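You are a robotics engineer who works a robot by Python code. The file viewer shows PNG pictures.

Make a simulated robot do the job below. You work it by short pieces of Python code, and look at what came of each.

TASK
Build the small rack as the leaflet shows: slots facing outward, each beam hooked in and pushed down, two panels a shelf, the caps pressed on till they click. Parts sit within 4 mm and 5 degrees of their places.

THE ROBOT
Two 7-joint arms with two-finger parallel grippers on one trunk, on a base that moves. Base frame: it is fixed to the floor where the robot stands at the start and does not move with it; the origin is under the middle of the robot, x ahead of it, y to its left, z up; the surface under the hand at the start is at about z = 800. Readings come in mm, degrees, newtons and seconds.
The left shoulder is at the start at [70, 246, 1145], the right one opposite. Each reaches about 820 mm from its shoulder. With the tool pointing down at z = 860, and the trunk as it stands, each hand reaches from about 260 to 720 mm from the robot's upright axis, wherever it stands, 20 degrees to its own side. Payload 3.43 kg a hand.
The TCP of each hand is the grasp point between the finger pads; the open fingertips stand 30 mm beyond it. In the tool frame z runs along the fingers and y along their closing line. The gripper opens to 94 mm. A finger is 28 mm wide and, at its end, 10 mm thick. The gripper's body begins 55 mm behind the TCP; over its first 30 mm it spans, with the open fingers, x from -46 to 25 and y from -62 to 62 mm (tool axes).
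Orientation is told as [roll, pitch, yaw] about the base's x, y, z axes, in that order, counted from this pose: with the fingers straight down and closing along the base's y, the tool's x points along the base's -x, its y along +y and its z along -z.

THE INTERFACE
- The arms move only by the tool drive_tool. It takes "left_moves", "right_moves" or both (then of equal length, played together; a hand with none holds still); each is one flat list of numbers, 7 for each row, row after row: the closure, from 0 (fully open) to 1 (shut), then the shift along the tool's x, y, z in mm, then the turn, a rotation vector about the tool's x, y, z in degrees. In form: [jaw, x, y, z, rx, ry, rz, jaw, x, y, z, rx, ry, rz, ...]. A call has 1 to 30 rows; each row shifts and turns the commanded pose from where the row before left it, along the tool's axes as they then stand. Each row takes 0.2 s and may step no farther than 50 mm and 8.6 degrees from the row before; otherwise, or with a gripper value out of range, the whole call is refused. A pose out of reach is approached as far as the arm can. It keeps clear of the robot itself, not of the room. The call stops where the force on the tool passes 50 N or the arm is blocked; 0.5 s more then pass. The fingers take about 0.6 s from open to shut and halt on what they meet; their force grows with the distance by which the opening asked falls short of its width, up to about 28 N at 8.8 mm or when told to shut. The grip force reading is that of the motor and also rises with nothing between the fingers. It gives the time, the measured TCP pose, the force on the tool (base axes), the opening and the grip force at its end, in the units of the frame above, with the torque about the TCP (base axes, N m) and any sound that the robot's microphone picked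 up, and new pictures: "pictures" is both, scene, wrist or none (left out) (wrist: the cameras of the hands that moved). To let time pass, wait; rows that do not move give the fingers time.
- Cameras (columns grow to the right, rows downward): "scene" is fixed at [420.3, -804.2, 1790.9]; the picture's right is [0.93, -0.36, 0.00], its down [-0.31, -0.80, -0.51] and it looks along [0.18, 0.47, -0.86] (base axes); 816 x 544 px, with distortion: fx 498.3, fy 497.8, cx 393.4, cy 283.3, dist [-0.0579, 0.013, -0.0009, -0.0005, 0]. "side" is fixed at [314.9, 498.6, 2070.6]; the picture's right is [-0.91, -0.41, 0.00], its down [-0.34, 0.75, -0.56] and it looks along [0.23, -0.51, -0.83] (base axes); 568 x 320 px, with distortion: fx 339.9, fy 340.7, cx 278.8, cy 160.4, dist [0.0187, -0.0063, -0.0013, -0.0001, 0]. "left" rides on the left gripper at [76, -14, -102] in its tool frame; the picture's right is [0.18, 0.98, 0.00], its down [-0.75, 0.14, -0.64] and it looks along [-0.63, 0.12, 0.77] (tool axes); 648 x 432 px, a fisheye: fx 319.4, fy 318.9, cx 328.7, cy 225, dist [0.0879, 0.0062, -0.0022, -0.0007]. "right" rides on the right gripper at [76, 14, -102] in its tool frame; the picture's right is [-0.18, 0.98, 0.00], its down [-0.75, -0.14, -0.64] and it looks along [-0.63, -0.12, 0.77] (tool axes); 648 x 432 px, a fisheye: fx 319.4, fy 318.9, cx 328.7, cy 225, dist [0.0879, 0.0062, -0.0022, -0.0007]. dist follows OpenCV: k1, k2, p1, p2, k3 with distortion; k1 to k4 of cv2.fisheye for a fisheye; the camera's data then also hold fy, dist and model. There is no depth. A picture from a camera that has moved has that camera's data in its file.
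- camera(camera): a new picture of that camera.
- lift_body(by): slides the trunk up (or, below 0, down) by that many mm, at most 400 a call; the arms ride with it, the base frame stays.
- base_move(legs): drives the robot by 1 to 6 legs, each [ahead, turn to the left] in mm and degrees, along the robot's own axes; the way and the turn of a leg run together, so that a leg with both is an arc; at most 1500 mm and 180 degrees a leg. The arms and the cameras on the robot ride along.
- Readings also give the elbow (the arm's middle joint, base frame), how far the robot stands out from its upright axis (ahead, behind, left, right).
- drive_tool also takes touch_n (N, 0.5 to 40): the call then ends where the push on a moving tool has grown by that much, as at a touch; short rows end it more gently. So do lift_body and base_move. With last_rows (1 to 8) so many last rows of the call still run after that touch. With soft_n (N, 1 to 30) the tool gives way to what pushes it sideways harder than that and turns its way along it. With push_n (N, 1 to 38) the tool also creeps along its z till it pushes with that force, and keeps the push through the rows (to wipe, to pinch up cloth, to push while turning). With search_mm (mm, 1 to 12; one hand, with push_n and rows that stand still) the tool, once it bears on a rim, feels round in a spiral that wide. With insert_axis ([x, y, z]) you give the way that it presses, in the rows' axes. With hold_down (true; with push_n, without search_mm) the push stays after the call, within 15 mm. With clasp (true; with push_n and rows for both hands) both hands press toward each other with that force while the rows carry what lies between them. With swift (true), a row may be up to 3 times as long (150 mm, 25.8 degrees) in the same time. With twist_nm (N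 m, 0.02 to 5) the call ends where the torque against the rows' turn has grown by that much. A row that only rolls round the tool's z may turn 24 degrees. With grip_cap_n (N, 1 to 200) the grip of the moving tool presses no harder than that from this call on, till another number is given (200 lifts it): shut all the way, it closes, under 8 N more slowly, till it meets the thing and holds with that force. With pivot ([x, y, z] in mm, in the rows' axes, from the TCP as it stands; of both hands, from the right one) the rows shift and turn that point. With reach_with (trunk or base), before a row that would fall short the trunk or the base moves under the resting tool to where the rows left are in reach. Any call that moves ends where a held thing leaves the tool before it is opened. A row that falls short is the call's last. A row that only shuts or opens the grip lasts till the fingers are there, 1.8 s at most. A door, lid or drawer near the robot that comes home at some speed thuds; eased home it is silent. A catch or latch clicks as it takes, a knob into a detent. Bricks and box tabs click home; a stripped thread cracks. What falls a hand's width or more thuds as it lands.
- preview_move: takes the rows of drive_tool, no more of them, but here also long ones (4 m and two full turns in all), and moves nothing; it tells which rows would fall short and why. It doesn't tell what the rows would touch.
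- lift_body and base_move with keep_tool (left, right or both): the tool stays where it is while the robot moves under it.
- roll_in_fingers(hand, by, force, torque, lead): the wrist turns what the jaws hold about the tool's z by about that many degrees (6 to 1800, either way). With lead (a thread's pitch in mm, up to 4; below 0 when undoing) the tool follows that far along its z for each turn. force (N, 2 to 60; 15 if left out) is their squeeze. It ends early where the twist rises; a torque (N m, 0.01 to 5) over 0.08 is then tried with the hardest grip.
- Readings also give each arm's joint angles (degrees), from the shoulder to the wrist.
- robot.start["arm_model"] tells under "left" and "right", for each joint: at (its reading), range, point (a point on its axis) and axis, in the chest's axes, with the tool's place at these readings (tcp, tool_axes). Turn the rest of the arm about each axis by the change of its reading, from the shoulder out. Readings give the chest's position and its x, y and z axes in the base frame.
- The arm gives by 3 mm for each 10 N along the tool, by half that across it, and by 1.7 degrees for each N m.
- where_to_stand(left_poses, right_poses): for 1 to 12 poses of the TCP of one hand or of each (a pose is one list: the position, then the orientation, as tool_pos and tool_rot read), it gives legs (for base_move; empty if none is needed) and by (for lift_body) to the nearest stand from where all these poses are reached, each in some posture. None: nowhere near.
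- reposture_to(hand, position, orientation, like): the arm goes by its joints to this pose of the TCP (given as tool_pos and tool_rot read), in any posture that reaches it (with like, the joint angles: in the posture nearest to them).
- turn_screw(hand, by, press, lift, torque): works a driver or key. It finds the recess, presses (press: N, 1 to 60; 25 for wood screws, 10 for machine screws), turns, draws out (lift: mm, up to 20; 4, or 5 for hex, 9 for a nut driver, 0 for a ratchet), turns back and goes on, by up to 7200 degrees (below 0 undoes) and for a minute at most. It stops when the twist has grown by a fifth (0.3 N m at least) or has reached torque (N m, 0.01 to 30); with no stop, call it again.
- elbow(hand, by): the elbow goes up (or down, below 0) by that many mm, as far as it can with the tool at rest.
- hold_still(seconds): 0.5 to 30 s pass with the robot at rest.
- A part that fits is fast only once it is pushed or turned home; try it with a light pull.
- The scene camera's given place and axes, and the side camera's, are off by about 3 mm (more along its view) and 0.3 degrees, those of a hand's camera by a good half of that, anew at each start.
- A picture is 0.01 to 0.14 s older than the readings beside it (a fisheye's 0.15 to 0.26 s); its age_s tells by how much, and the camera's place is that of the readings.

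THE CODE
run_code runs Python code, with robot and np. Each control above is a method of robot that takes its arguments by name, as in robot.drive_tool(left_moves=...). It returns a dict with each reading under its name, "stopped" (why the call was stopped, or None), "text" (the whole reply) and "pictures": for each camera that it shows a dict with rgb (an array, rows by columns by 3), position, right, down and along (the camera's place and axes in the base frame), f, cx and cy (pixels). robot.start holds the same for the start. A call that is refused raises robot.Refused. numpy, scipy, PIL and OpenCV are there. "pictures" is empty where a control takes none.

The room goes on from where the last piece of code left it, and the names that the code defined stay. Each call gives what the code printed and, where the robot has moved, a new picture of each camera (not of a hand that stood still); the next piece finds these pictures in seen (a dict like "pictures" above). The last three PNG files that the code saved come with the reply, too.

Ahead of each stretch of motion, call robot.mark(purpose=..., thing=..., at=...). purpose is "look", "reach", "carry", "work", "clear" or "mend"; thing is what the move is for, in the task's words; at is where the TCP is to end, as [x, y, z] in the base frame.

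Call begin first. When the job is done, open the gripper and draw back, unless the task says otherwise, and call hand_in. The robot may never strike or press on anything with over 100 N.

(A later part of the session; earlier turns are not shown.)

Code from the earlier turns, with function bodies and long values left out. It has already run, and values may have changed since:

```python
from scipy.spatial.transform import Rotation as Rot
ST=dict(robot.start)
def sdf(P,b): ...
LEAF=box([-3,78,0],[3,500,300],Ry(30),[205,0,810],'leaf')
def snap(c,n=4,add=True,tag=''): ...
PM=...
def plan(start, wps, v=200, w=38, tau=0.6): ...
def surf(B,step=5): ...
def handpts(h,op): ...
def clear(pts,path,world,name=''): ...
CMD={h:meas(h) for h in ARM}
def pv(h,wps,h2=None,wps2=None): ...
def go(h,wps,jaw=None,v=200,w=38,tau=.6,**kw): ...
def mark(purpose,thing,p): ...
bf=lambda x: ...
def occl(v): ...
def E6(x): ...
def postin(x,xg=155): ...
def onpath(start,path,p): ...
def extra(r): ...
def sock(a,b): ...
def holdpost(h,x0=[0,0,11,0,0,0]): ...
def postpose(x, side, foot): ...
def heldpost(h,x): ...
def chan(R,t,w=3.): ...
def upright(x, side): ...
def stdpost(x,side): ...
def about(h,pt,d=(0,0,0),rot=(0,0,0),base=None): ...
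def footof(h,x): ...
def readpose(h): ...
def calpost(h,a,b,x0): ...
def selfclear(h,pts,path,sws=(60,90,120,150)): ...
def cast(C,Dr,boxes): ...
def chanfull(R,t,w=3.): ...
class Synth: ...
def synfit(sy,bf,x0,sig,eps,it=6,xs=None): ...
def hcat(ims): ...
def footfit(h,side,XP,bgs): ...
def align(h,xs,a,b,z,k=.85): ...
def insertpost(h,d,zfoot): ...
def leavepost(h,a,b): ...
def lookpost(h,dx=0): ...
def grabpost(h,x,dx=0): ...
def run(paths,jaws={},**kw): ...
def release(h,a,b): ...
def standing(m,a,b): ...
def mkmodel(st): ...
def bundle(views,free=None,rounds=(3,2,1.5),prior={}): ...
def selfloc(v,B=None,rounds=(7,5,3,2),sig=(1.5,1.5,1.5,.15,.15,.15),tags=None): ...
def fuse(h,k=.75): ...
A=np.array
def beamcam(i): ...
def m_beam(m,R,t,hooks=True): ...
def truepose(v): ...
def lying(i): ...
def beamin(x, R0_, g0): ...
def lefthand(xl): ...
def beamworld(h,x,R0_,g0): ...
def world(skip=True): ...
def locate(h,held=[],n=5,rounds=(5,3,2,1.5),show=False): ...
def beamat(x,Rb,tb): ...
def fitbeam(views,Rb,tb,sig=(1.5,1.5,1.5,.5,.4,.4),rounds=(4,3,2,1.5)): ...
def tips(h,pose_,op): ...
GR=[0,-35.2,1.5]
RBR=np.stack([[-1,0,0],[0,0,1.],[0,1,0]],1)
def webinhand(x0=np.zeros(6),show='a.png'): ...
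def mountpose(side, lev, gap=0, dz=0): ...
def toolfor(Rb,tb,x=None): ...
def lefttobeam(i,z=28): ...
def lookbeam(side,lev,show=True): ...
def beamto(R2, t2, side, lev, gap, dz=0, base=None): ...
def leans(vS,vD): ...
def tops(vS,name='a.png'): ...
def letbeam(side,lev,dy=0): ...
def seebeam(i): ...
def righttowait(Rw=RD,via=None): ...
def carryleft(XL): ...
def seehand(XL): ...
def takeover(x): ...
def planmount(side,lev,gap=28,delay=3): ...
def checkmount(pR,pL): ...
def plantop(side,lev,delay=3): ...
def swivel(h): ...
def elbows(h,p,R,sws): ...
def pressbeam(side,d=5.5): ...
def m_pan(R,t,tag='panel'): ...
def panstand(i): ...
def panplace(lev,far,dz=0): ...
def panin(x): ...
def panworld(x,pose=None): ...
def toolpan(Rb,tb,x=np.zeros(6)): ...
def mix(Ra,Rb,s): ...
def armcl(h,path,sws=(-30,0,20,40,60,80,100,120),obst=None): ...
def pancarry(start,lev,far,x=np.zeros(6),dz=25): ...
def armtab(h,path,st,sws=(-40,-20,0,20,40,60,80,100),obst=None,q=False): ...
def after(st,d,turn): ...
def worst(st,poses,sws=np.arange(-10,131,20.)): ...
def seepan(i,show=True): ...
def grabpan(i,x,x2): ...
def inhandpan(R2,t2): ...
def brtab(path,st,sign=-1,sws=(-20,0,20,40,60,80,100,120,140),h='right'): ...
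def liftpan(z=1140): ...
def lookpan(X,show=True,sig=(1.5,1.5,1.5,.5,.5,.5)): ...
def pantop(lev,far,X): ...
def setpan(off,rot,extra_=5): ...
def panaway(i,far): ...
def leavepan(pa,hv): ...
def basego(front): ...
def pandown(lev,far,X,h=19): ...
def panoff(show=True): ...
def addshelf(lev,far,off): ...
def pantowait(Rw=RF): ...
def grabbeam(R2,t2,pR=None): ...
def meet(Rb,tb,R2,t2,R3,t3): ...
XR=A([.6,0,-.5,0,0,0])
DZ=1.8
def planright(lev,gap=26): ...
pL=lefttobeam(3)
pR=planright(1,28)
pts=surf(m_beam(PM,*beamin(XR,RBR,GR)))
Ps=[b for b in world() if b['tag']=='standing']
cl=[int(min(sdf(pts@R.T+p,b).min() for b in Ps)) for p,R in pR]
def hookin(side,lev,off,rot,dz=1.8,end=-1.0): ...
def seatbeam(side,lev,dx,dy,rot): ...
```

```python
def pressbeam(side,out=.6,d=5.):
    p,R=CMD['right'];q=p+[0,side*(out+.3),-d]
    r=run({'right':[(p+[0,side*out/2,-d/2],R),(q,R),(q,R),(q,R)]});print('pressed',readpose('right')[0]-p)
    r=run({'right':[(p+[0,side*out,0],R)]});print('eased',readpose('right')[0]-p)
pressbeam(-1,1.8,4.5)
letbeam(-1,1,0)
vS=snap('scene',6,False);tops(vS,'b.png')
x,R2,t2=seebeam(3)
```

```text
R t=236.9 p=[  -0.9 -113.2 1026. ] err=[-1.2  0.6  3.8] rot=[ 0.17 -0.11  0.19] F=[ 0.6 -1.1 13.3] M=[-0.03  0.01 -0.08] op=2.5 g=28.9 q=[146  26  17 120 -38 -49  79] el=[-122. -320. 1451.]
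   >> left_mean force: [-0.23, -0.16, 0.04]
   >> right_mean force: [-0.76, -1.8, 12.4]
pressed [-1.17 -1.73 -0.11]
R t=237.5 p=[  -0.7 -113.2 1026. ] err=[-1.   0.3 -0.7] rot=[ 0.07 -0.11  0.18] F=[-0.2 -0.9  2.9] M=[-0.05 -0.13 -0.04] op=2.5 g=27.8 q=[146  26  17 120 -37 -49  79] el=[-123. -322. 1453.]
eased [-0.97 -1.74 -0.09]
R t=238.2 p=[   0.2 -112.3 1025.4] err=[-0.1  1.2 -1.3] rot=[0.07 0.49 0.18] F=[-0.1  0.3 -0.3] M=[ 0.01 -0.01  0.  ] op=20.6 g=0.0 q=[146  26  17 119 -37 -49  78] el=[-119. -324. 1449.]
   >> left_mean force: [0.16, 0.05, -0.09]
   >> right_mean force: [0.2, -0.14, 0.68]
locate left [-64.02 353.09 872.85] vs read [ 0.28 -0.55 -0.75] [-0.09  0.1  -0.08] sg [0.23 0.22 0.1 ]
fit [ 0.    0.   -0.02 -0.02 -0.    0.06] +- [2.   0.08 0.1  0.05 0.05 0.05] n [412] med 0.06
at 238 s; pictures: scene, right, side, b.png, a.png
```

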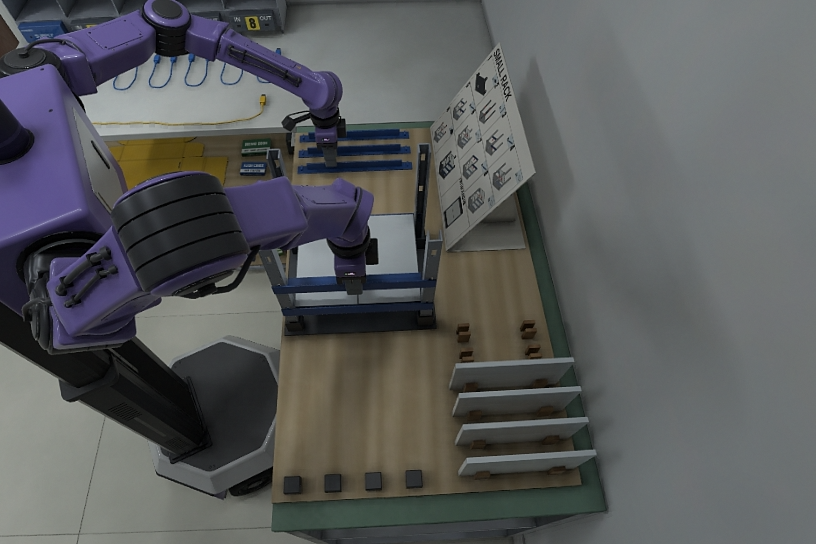

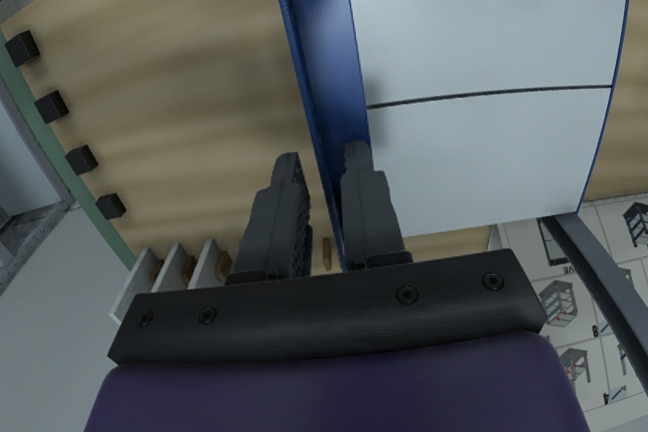

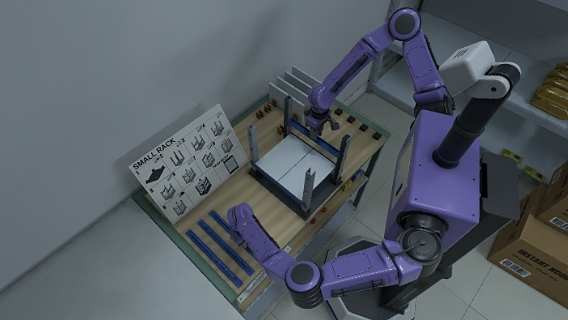

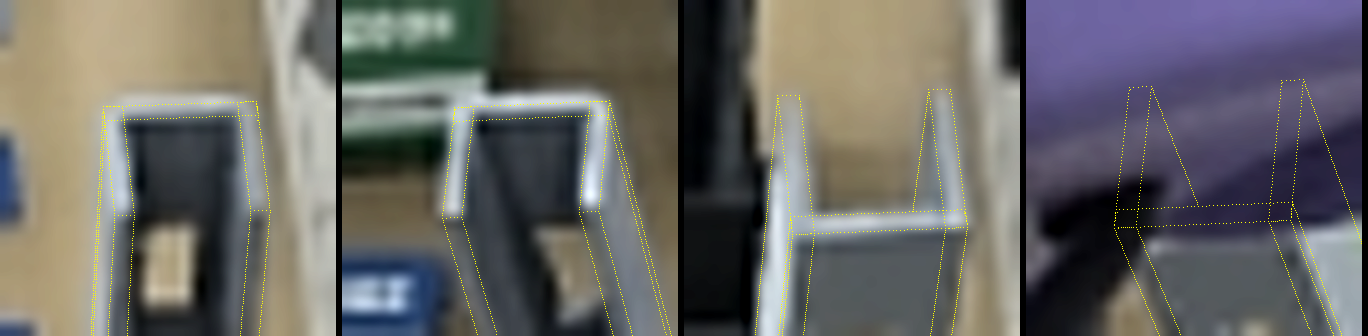

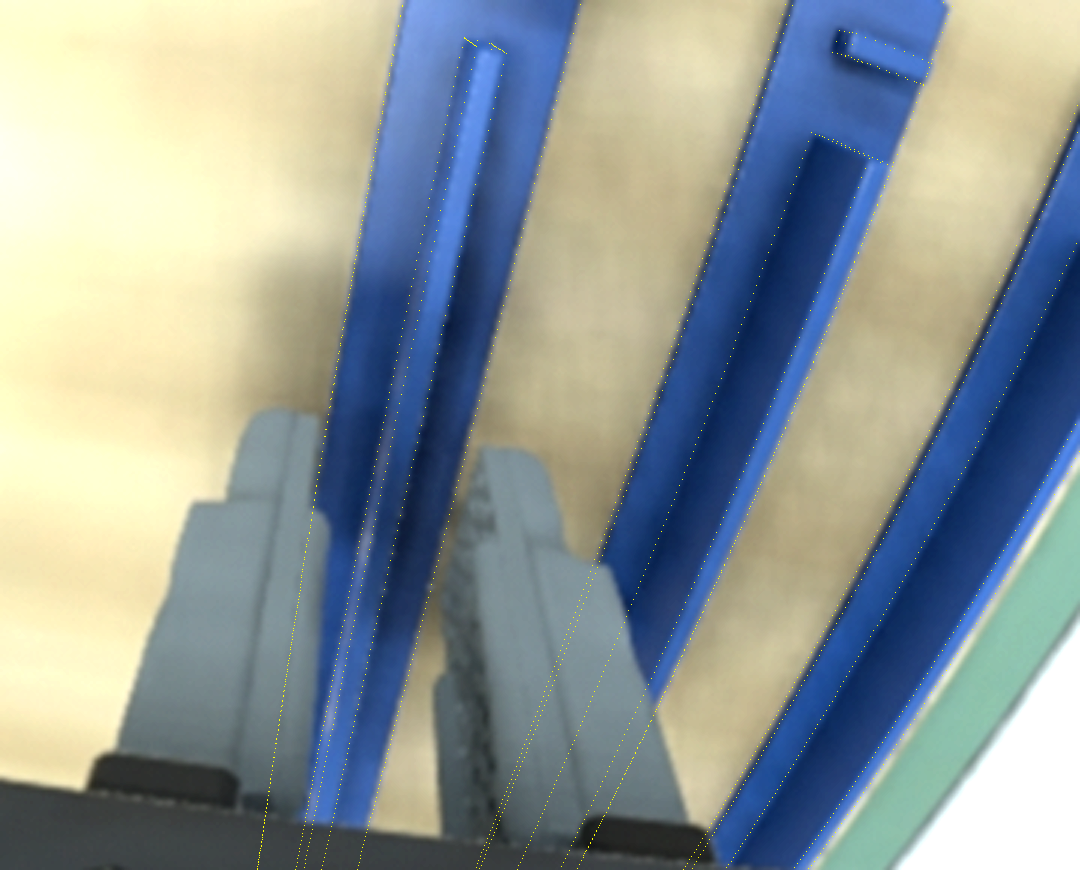

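```python
CMD['right']=readpose('right');pR=righttowait();clear(handpts('right',20),pR,world(),'hand')
XL=grabbeam(R2,t2,pR);CMD['right']=readpose('right')
if 2.5<ST['left_opening']<4.5:
    path,hp,hR=carryleft(XL);pv('left',path)
```

```text
clear hand 12 {'mweb': (6.9, 0, [-14.0, -10.0, 30.0]), 'mledge': (5.7, 0, [-14.0, 20.0, 30.0])}
R t=241.2 p=[  -6.3   31.  1257.6] err=[-0.3 -2.  -0.4] rot=[ 0.1 -0.4 -0.3] F=[ 0.2  0.2 -0.1] M=[-0.01 -0.03 -0.01] op=20.6 g=0.0 q=[155  10  36  89   4 -91  88] el=[-182. -251. 1504.]
L t=241.2 p=[-62.1 355.5 845.9] err=[1.1 0.5 1. ] rot=[0.1  0.1  0.19] F=[-0.2 -0.2  1.5] M=[0.03 0.37 0.  ] op=3.4 g=28.0 q=[ 77  34  74  70 -71 -76  35] el=[-364.  396. 1182.]
locate left [-63.   355.86 846.62] vs read [ 0.05 -0.05 -0.22] [-0.11  0.2  -0.04] sg [0.15 0.21 0.08]
in hand [ 0.16 -0.81  3.24 -0.07 -0.3   0.06]
clear beam 17 {}
clear hand 17 {}
clear beam-right 19 {}
preview left every row is in reach
at 241 s; pictures: scene, right, left, side
```

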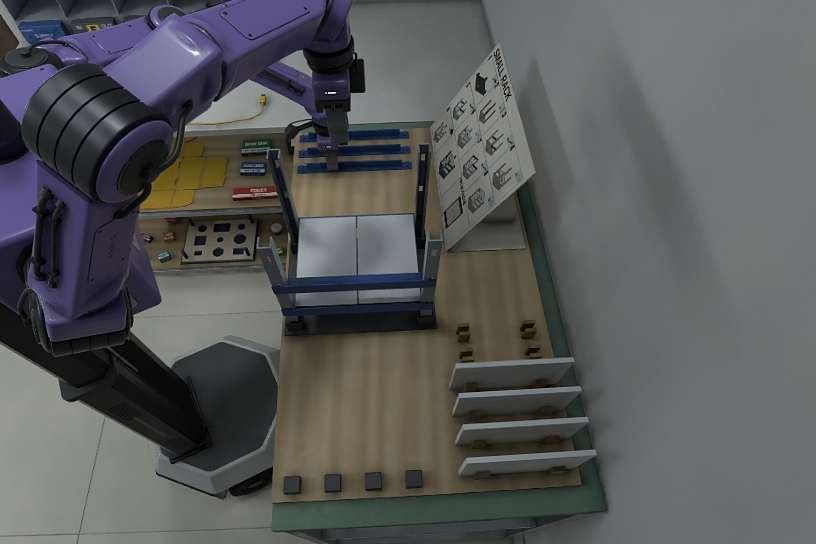

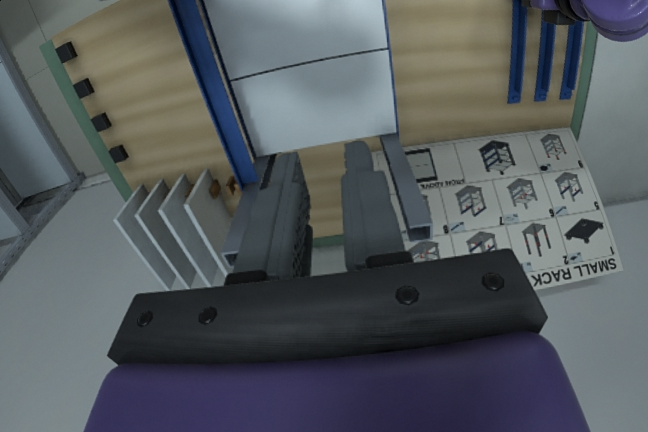

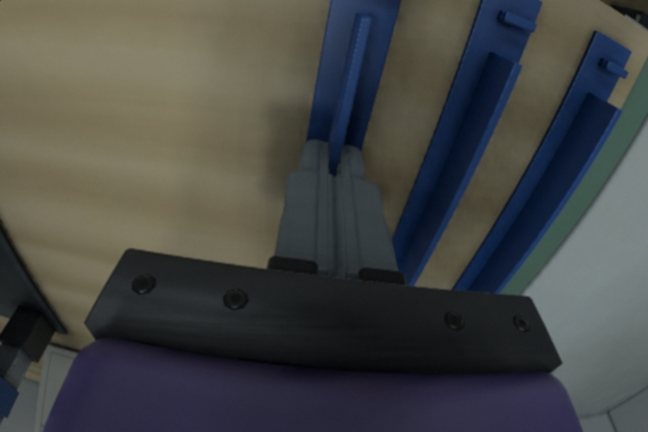

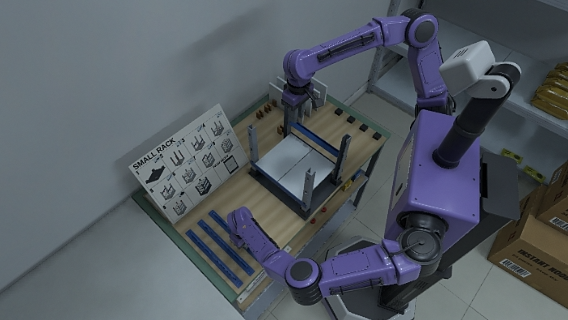

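```python
mark('carry','beam',hp)
r=run({'left':path})
Rb,tb,R2,t2,R3,t3,vR=seehand(XL)
```

```text
L t=245.3 p=[ -63.8   66.6 1171.5] err=[-1.  -1.1 -1.5] rot=[-0.1 -0.3 -0.4] F=[-0.5  0.7 -1.5] M=[0.04 0.04 0.01] op=3.4 g=28.0 q=[ 70  35 104  91   3 -72  22] el=[-366.  396. 1169.]
kin [  -7.35   28.35 1171.61] [-0.05 -0.29 -0.38]
locate right [  -6.36   31.46 1258.4 ] vs read [0.08 0.6  0.08] [ 0.07 -0.01 -0.05] sg [0.29 0.31 0.35]
fit [-0.    1.11  0.12  0.16  0.04 -0.09] +- [0.3  0.09 0.46 0.42 0.39 0.14] n [109] med 0.04
right cam [  -7.35   29.46 1171.72] [ 0.11 -0.24 -0.46]
fit [-0.2   0.33 -0.34 -0.05  0.14 -0.28] +- [0.27 0.62 0.67 0.49 0.26 0.25] n [103, 2] med 0.03
fixed cams [  -7.55   28.68 1171.26] [-0.1  -0.14 -0.66]
at 245 s; pictures: scene, left, side, a.png
```

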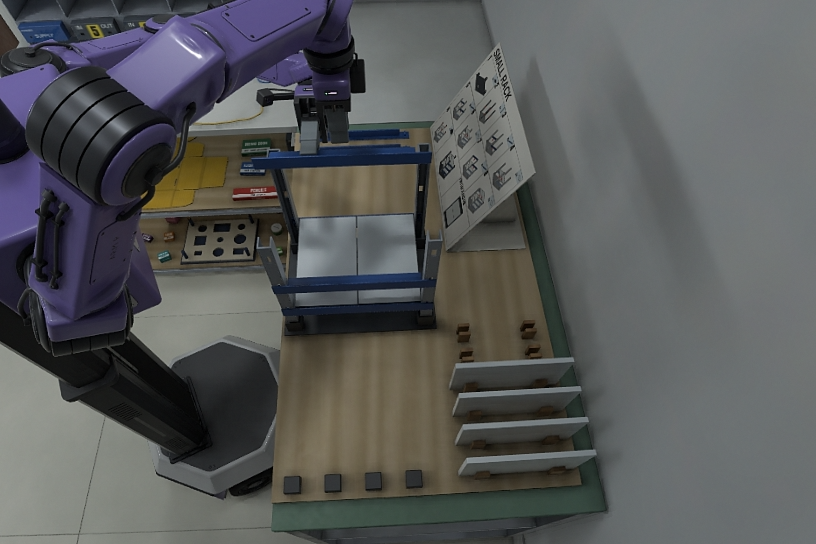

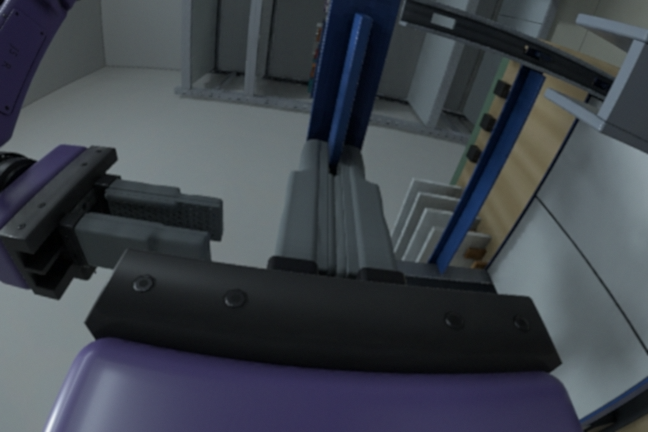

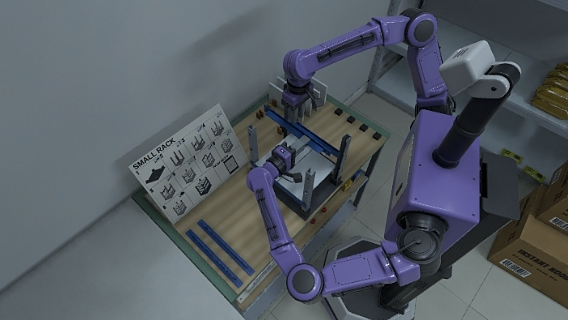

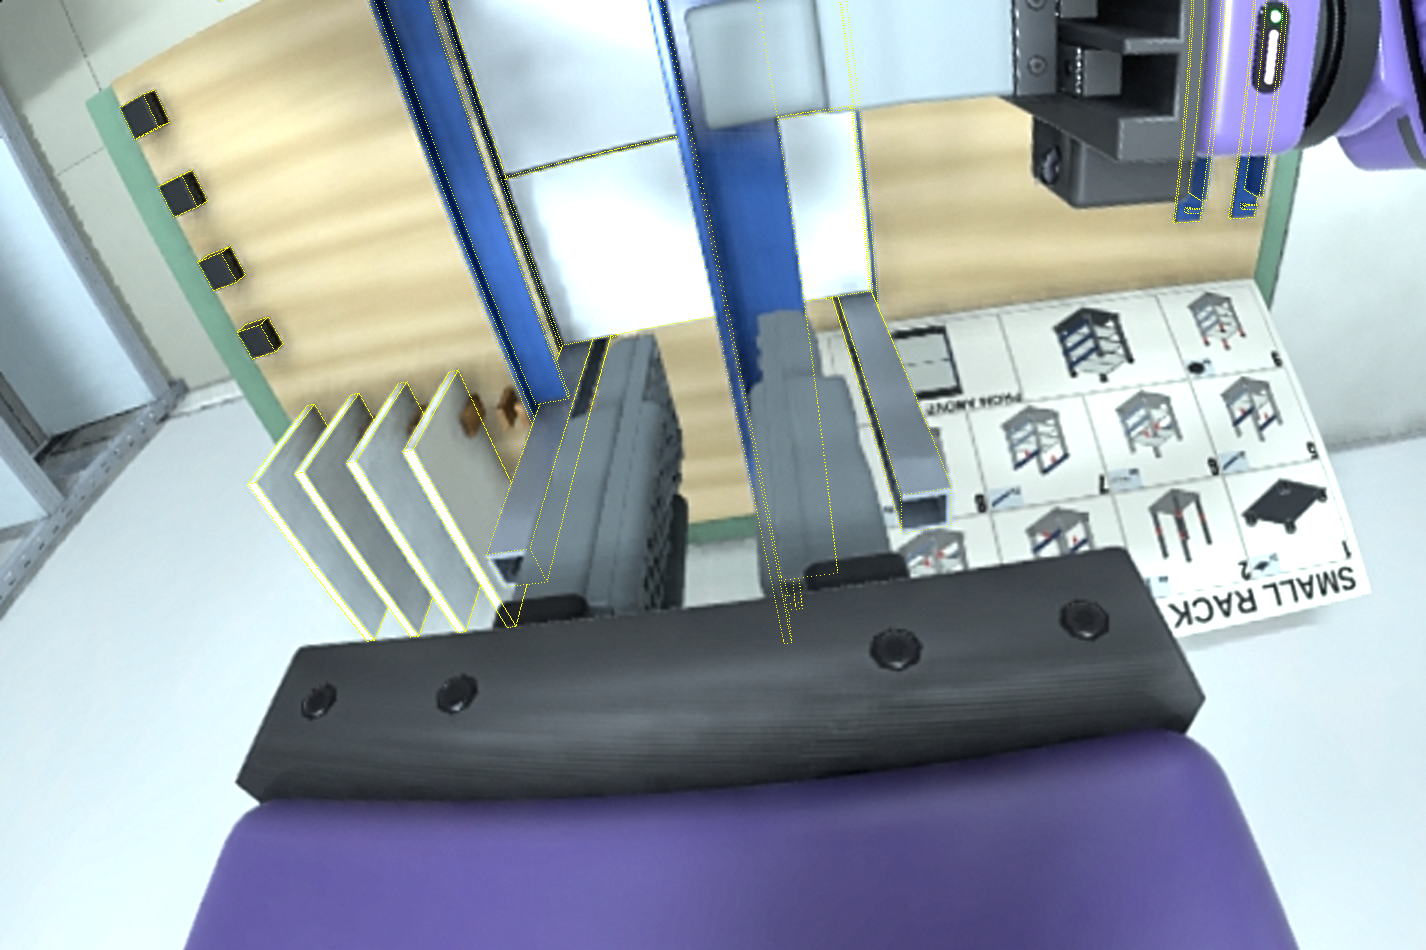

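```python
x,th,Rh=meet(Rb,tb,R2,t2,R3,t3)
if abs(x[1])<2.5 and abs(x[2])<2.5 and abs(ST['right_wrist_force'][2])<2.5:
    if takeover(x):
        x=webinhand(A([0,0,-1,0,0,0.]),show=None)
        CMD['left']=readpose('left');CMD['right']=readpose('right');p,R=CMD['right']
        XR=A([(R.T@(th-p))[0],0,x[2],0,0,0]);print('XR',XR)
        pL=lefttobeam(4,83);pR=plantop(1,1,3);checkmount(pR,pL);clear(handpts('left',22),pL,world()+[LEAF],'left')
        pv('right',pR,'left',pL+[pL[-1]]*(len(pR)-len(pL)))
```

```text
R t=247.0 p=[  -6.3   31.7 1203.8] err=[ 1.3  0.6 -2.9] rot=[0.12 0.22 0.2 ] F=[-0.5 -0.2 -0.2] M=[0.04 0.01 0.  ] op=20.6 g=0.0 q=[152  10  34  94  -2 -81  85] el=[-167. -245. 1490.]
fit [ 0.   -2.32 -1.69 -0.15  0.03 -0.14] +- [0.1  0.17 0.54 0.28 0.3  0.19] n [83] med 0.13
at [ 1.66  1.01 -2.04]
R t=247.7 p=[  -7.1   30.2 1203.5] err=[ 0.5  1.4 -2.4] rot=[0.12 0.22 0.2 ] F=[-1.4  1.   0.8] M=[ 0.   -0.01 -0.02] op=2.3 g=27.9 q=[152  10  34  95  -2 -81  85] el=[-169. -250. 1493.]
L t=248.5 p=[ -64.1   66.6 1171.1] err=[-0.1  0.2 -1.2] rot=[0.05 0.09 0.08] F=[0.2 0.4 0.6] M=[-0.01  0.01  0.03] op=22.3 g=0.0 q=[ 70  35 104  91   3 -72  22] el=[-368.  396. 1169.]
   >> left_mean force: [-0.17, -0.12, -0.45]
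   >> right_mean force: [0.06, 0.31, 0.28]
R t=248.5 p=[  -6.6   29.5 1203.7] err=[ 1.   0.7 -2.2] rot=[0.02 0.23 0.2 ] F=[0.1 0.8 0. ] M=[-0.    0.04  0.  ] op=2.3 g=27.6 q=[152  10  34  95  -2 -81  85] el=[-169. -250. 1493.]
fit [ 0.   -0.56 -2.09 -0.54  0.01  0.5 ] +- [0.1  0.16 0.57 0.27 0.3  0.14] n [118] med 0.18
XR [ 0.19  0.   -2.09  0.    0.    0.  ]
clear beam 27 {'standing': (23.3, 24, [152.0, 2.0, 46.0])}
clear hand 27 {}
[(8, 29), (12, 33), (46, 59), (87, 87), (128, 123), (168, 164), (203, 201), (229, 242), (241, 274), (247, 289), (229, 297), (211, 306), (195, 311), (186, 312), (179, 314), (180, 313), (185, 311), (189, 308), (194, 302), (199, 295), (208, 288), (218, 282), (229, 274), (237, 262), (239, 247), (237, 237), (236, 234)]
clear left 19 {}
preview right every row is in reach
at 248 s; pictures: scene, right, left, side, a.png
```

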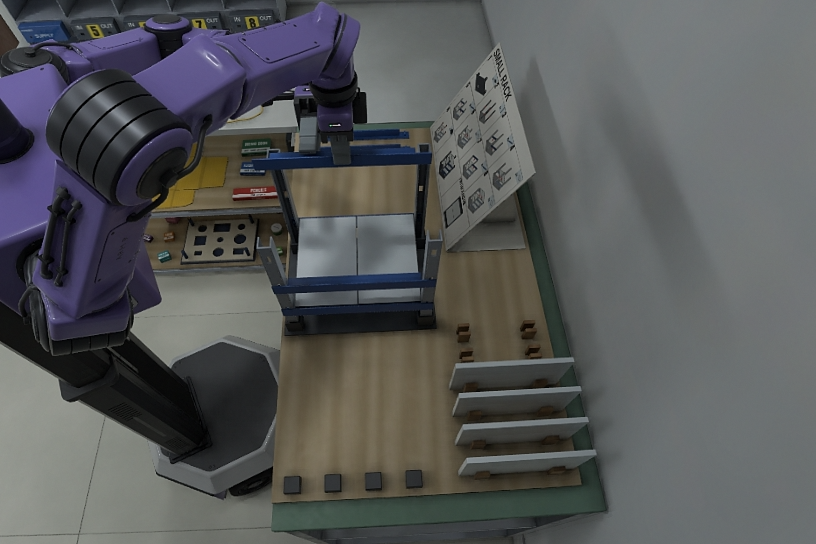

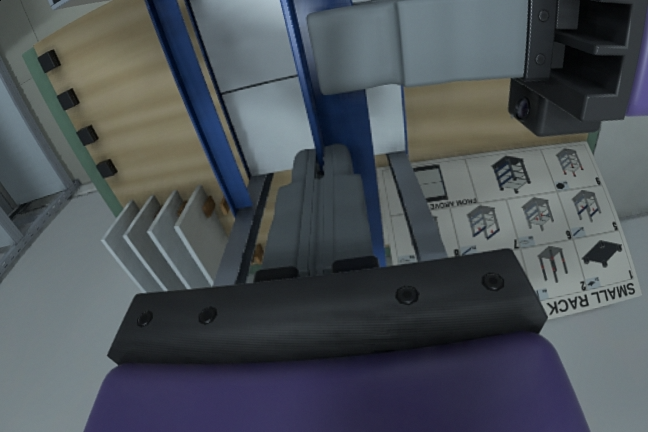

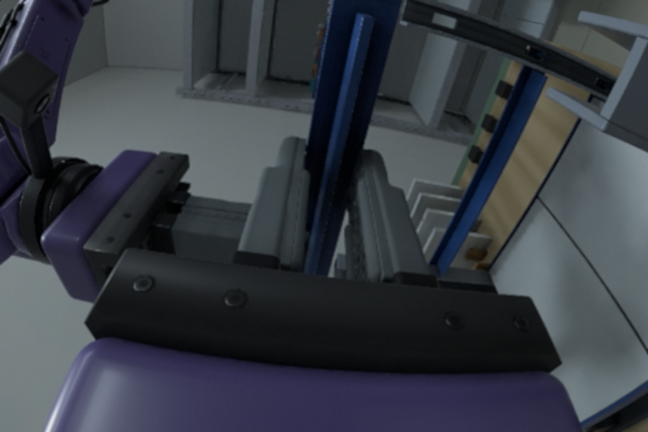

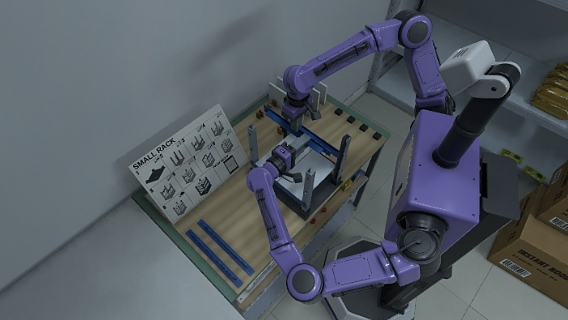

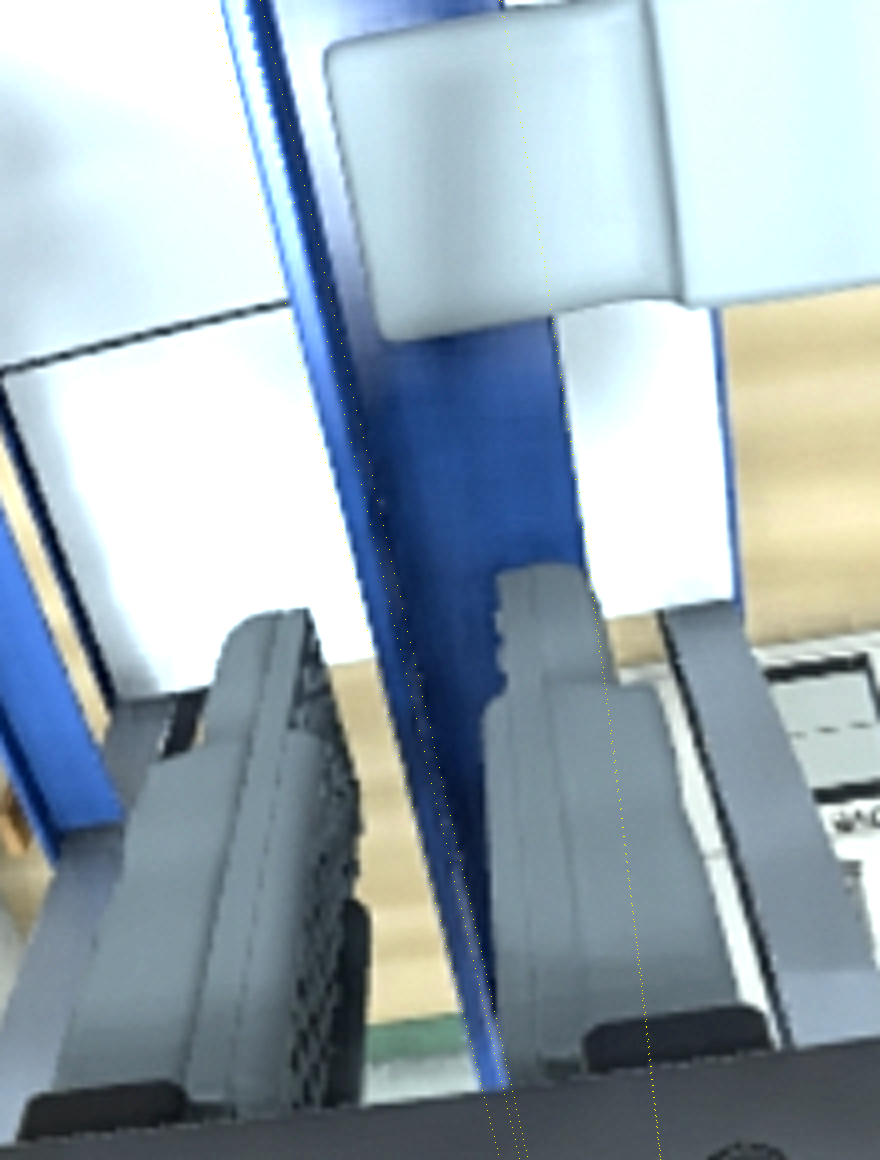

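```python
XR[2]=-1.7
mark('carry','beam',toolfor(*mountpose(1,1,27,DZ))[0])
r=run({'right':pR,'left':pL});sw=swivel('right');print(sw)
CMD['right']=readpose('right')
if sw[0]>70 and not r['stopped']:
    g,Rg=toolfor(*mountpose(1,1,27,DZ));r=go('right',[(g+[0,5,70],Rg),(g,Rg,110)],v=180,tau=.5);print(swivel('right'))
    R2,t2,vR,vS,vD=lookbeam(1,1)
```

```text
R t=254.3 p=[   3.5  145.6 1189.1] err=[2.8 0.3 1.1] rot=[-0.2  -0.1  -0.01] F=[-0.2 -0.8 -0.4] M=[-0.02  0.    0.02] op=2.3 g=28.4 q=[ 112    8   80   67  -30 -113  -61] el=[ -75. -182. 1352.]
L t=254.3 p=[-63.8 412.8 926. ] err=[-0.8 -0.3 -1.5] rot=[ 0.1  -0.1   0.29] F=[ 0.5 -0.2  0.2] M=[-0.03 -0.03  0.  ] op=22.3 g=0.1 q=[ 80  42  83  72 -67 -89  33] el=[-389.  418. 1202.]
(np.float64(108.0), np.float64(3.7178474482249677))
R t=256.3 p=[  -2.6  142.1 1035.2] err=[-3.3  1.8 -1.8] rot=[ 0.2  -0.1   0.09] F=[ 0.  -0.3  0. ] M=[ 0.03  0.01 -0.02] op=2.3 g=28.1 q=[ 98  11  75  75 -51 -94 -65] el=[ -55. -187. 1283.]
(np.float64(106.0), np.float64(3.6874197554536465))
locate right [  -3.06  141.28 1037.18] vs read [-0.99 -0.27  1.8 ] [ 0.04  0.06 -0.06] sg [0.35 0.26 0.16]
kin  off [-3.59 28.16  1.97] [ 0.26 -0.08 -0.01]
fit [ 0.1  -0.3  -3.17  0.06  0.03 -0.01] +- [0.45 0.35 0.51 0.3  0.25 0.16] n [29, 20] med 0.07
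seen off [-3.49 27.86 -1.19] [ 0.33 -0.05 -0.02]
at 256 s; pictures: scene, right, left, side, b.png, a.png
```

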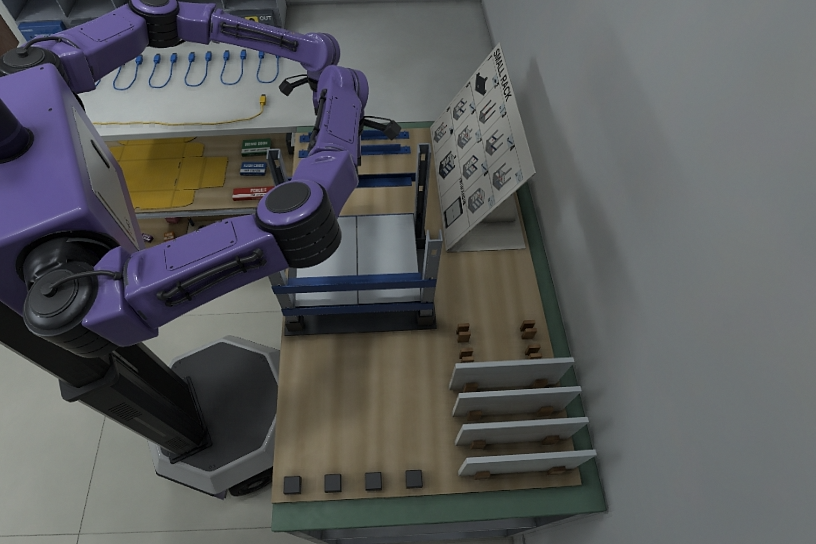

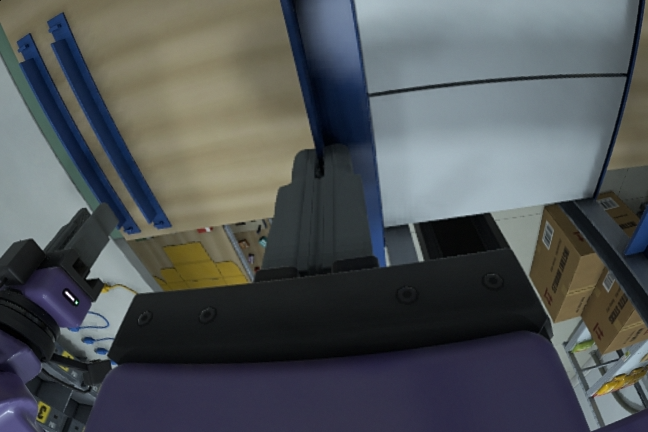

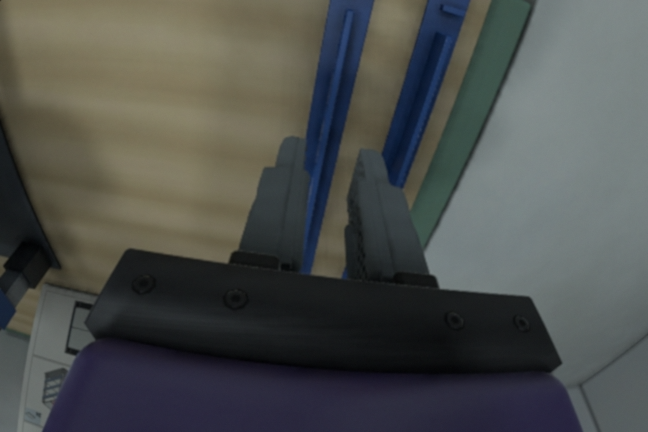

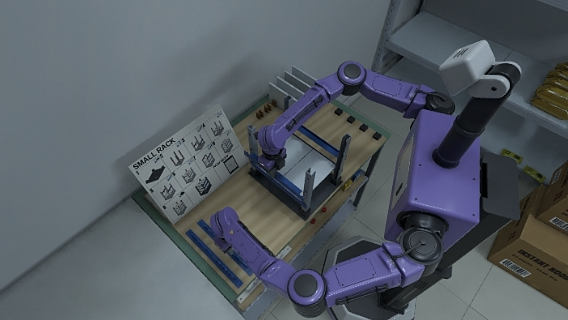

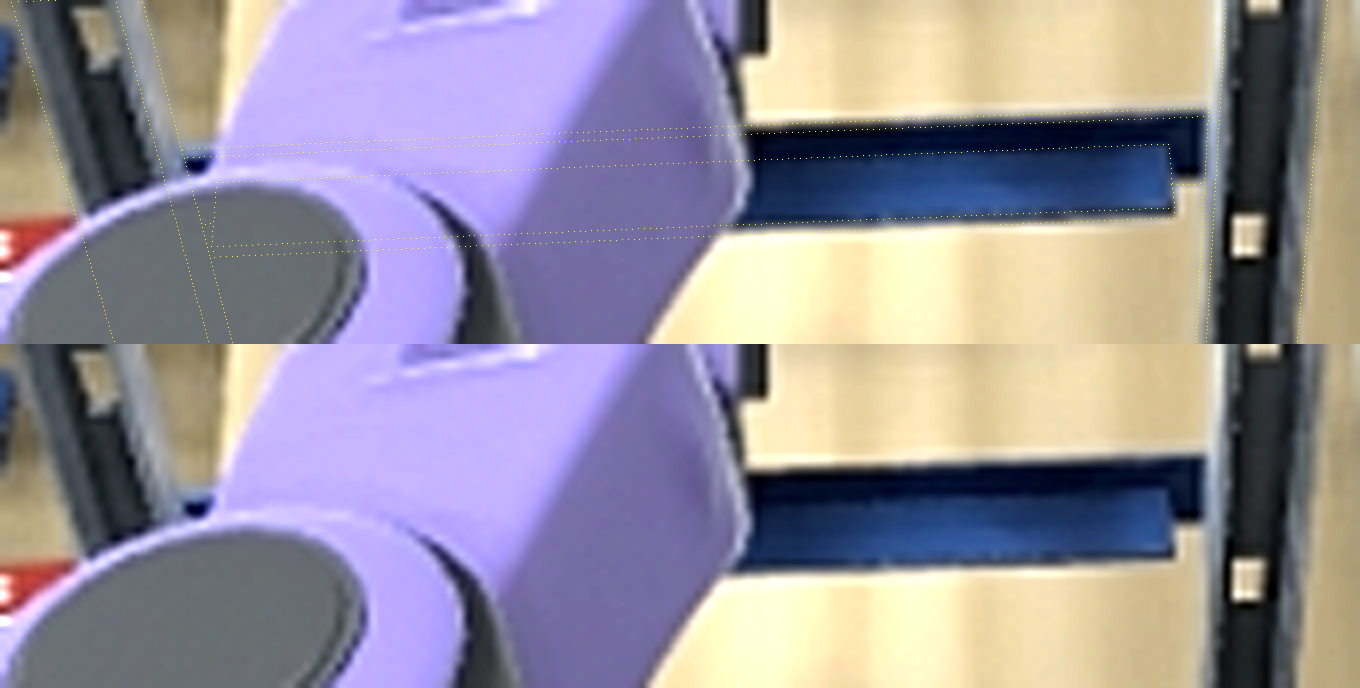

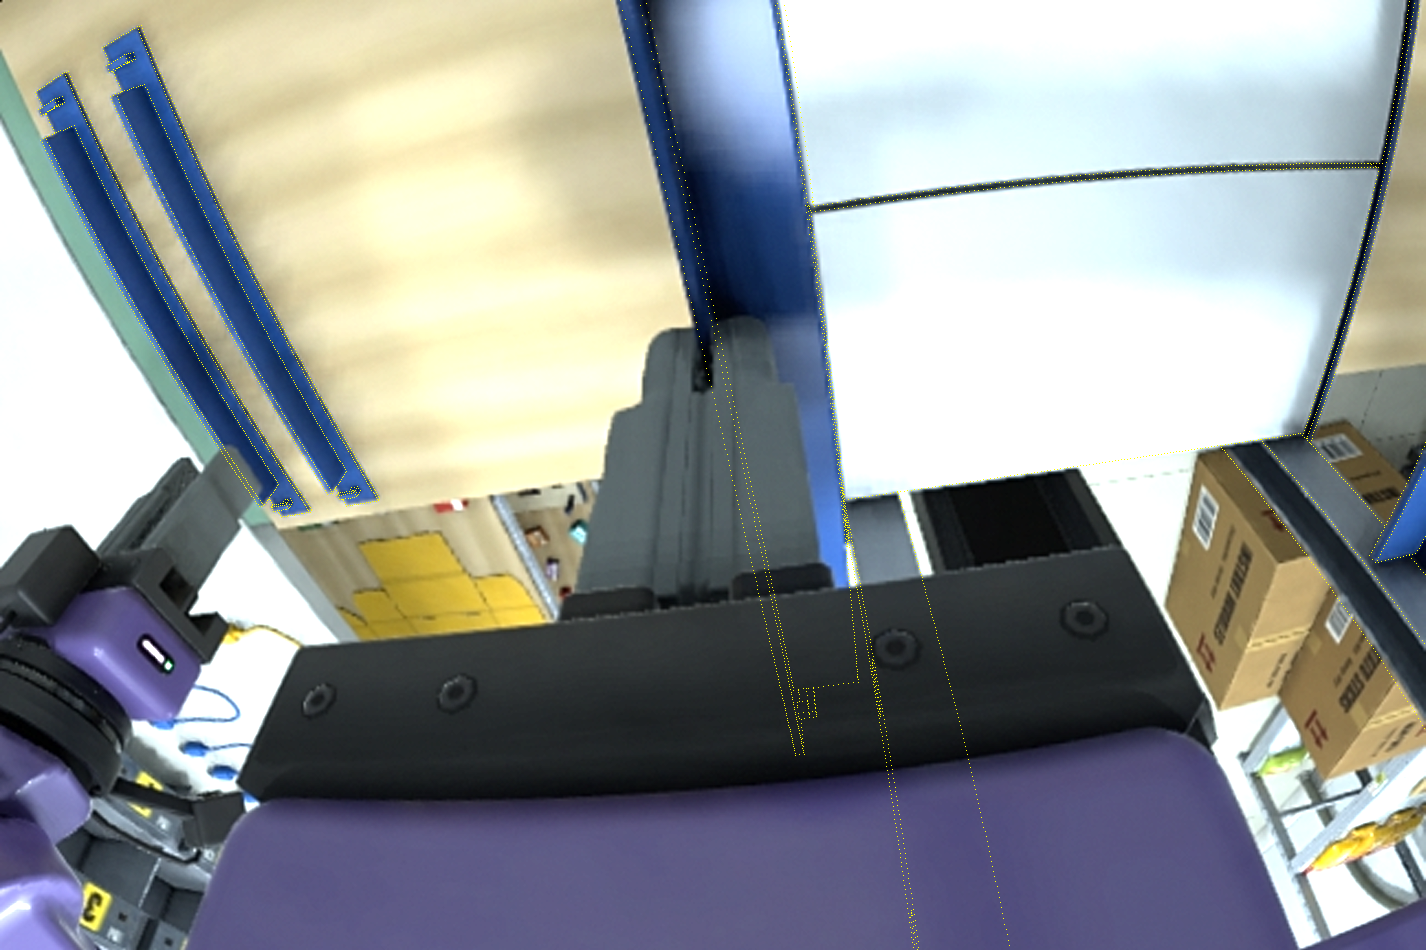

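```python
def nearin(side,lev,off,rot,dz=1.8):
    Rm,tm=mountpose(side,lev);t2=tm+A(off);R2=Rot.from_rotvec(rot,degrees=True).as_matrix()@Rm
    base=CMD['right'];a=beamto(R2,t2,side,lev,abs(off[1])-4,dz,base);b=beamto(R2,t2,side,lev,10.5,dz,base)
    mark('work','beam',beamto(R2,t2,side,lev,0,dz,base)[0])
    r=run({'right':plan(base,[(a[0],a[1],18),(b[0],b[1],24)],w=3,tau=.3)},touch_n=3)
    o=lookbeam(side,lev);print('read off',beamworld_(readpose('right'))-tm);return o
def beamworld_(pose):
    Rb,tb=beamin(XR,RBR,GR);return pose[0]+pose[1]@tb
R2,t2,vR,vS,vD=nearin(1,1,[-3.4,28,0.],[.25,-.07,0],dz=2.2)
```

```text
R t=257.8 p=[   2.3  124.3 1036.9] err=[ 1.9  0.4 -2.5] rot=[-0.31  0.01 -0.01] F=[-0.4 -0.3 -0.8] M=[0.03 0.   0.01] op=2.3 g=27.7 q=[ 99  14  74  79 -50 -94 -65] el=[ -49. -201. 1285.]
locate right [   0.78  123.94 1037.46] vs read [-1.26  0.79 -0.66] [ 0.07 -0.1  -0.01] sg [0.43 0.25 0.16]
kin  off [ 0.3  10.53  2.24] [-0.22 -0.16 -0.05]
fit [-1.48 -1.16 -0.35 -0.    0.05  0.05] +- [1.13 0.33 0.5  0.3  0.25 0.17] n [26, 41] med 0.04
seen off [-1.18  9.37  1.89] [-0.23 -0.11 -0.01]
read off [1.5 9.7 2.9]
at 258 s; pictures: scene, right, side, b.png, a.png
```

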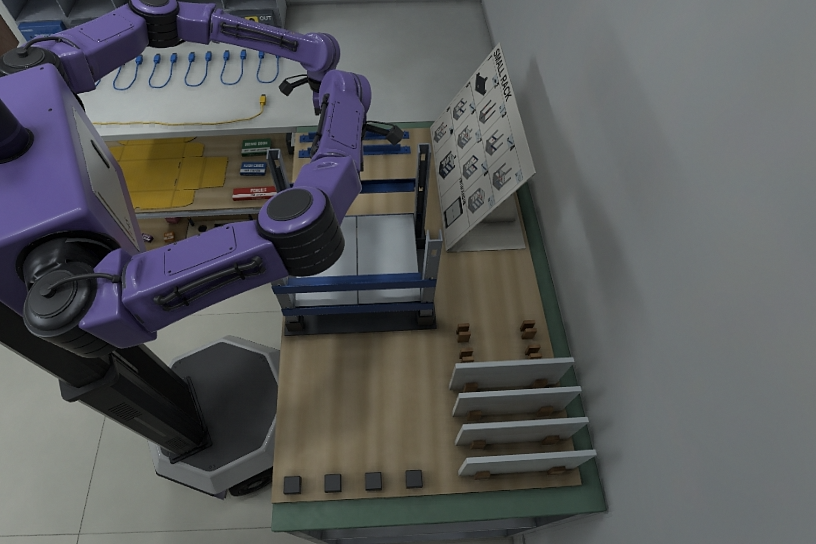

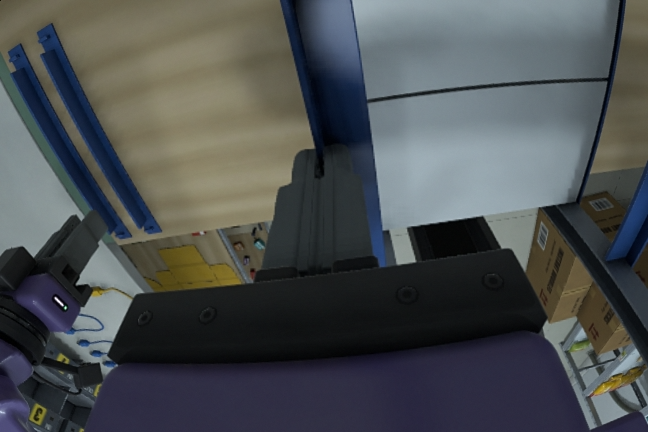

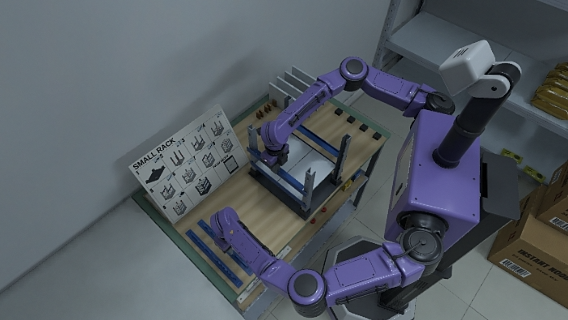

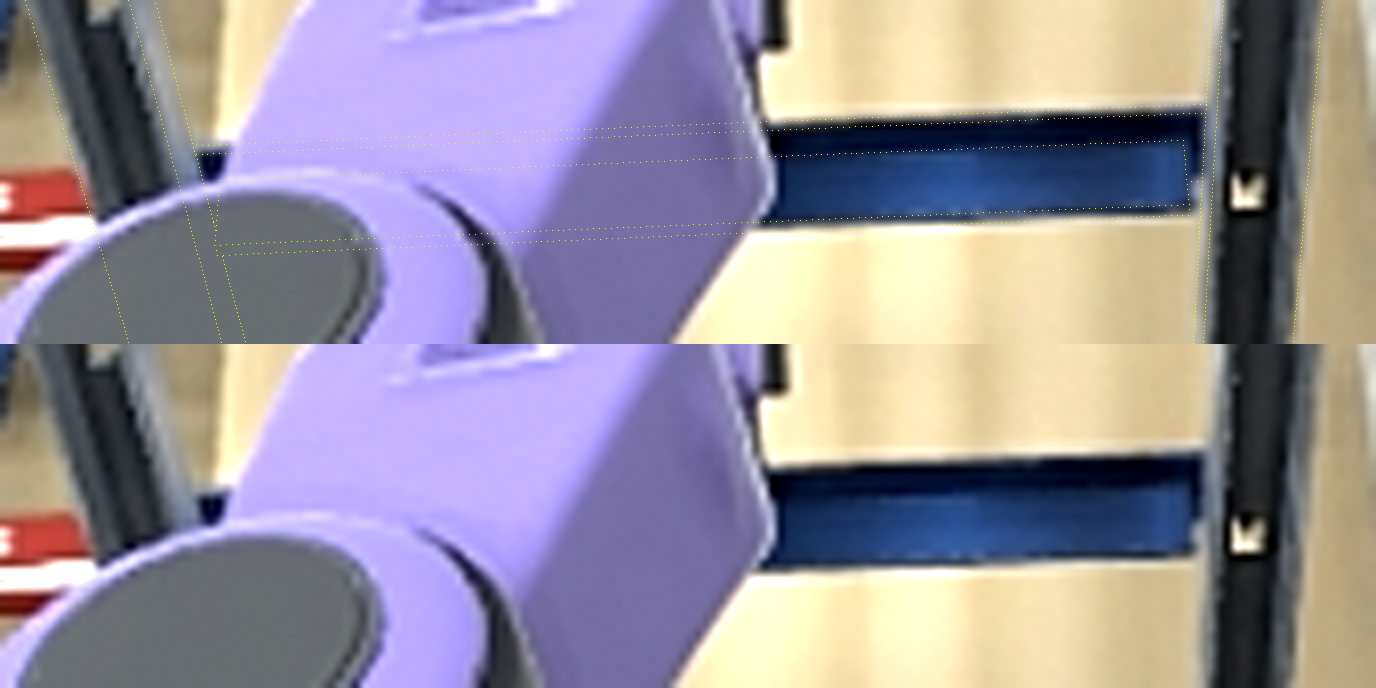

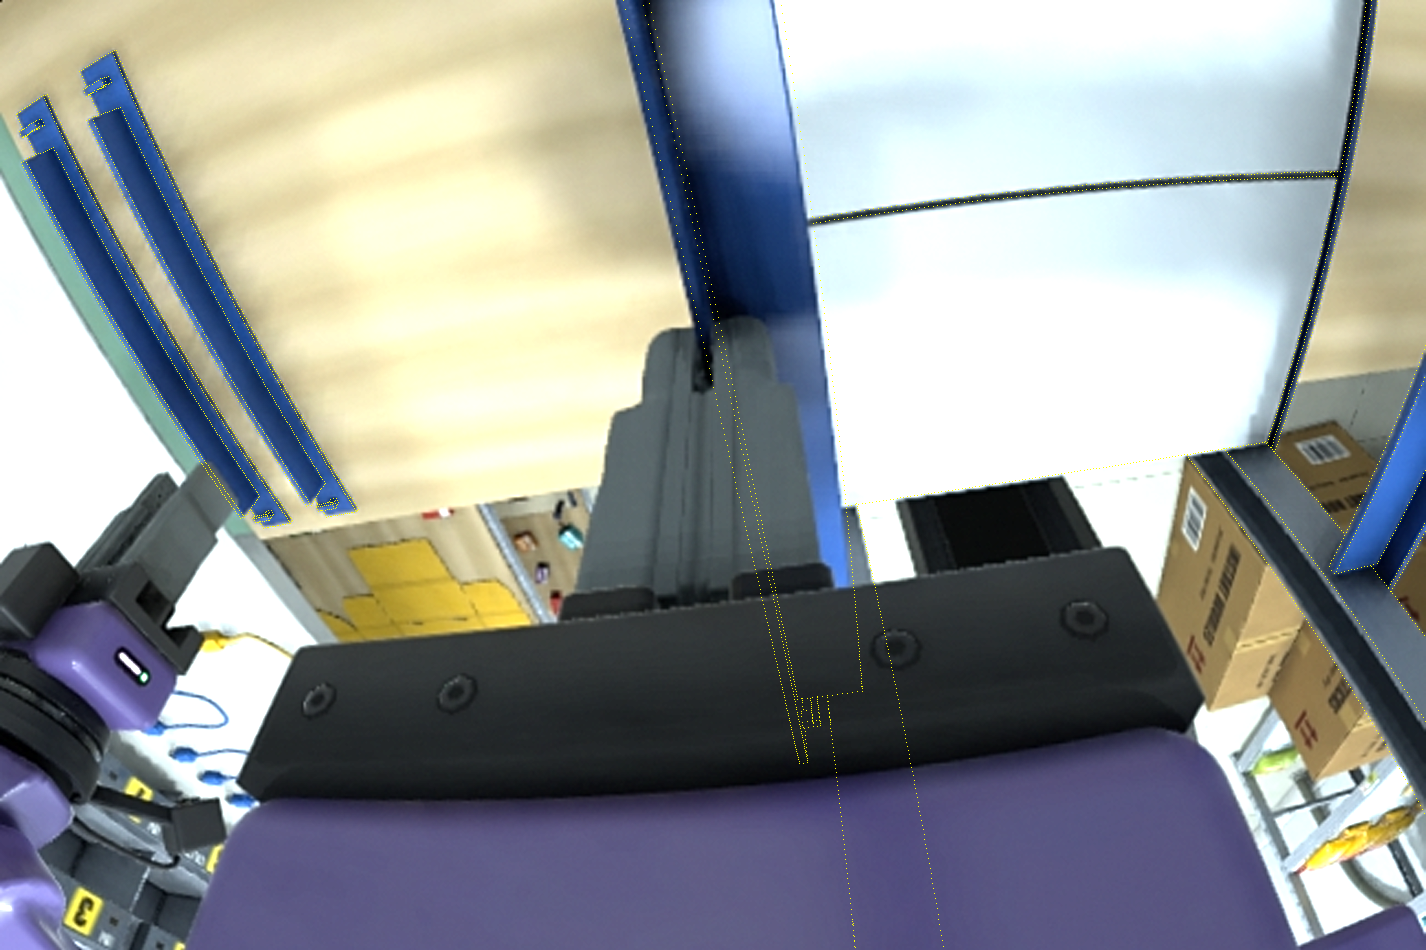

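```python
def lastin(side,lev,dx,dy,dz,rot):
    p,R=CMD['right'];R1=Rot.from_rotvec(rot,degrees=True).as_matrix()@R
    r=run({'right':plan(CMD['right'],[(p+[dx,dy*.25,dz],R1,13),(p+[dx,dy,dz],R1,13)],w=3,tau=.3)},touch_n=3)
    o=lookbeam(side,lev);tops(o[3]);return o
R2,t2,vR,vS,vD=lastin(1,1,-.2,-11.2,.3,[.1,.1,0])
```

```text
R t=259.7 p=[   1.9  116.6 1039.1] err=[1.3 0.  1.3] rot=[ 0.12  0.26 -0.36] F=[-0.   1.3 -1.3] M=[ 0.03 -0.05 -0.16] op=2.3 g=28.0 q=[100  16  74  81 -50 -94 -64] el=[ -45. -212. 1292.]
   >> stopped in row 6 (right hand): the force on the tool changed by as much as was asked; the commanded pose now lies on the row's line, as far along as the tool got
locate right [   0.32  115.83 1038.53] vs read [-1.05 -0.23 -1.15] [-0.1  -0.11 -0.17] sg [0.44 0.25 0.17]
kin  off [-0.33  2.52  3.31] [-0.07  0.15 -0.63]
fit [ 0.4  -0.85 -1.28 -0.    0.12 -0.04] +- [1.44 0.33 0.52 0.3  0.26 0.17] n [25, 38] med 0.04
seen off [0.07 1.66 2.03] [-0.07  0.27 -0.68]
at 260 s; pictures: scene, right, side, b.png, a.png
```

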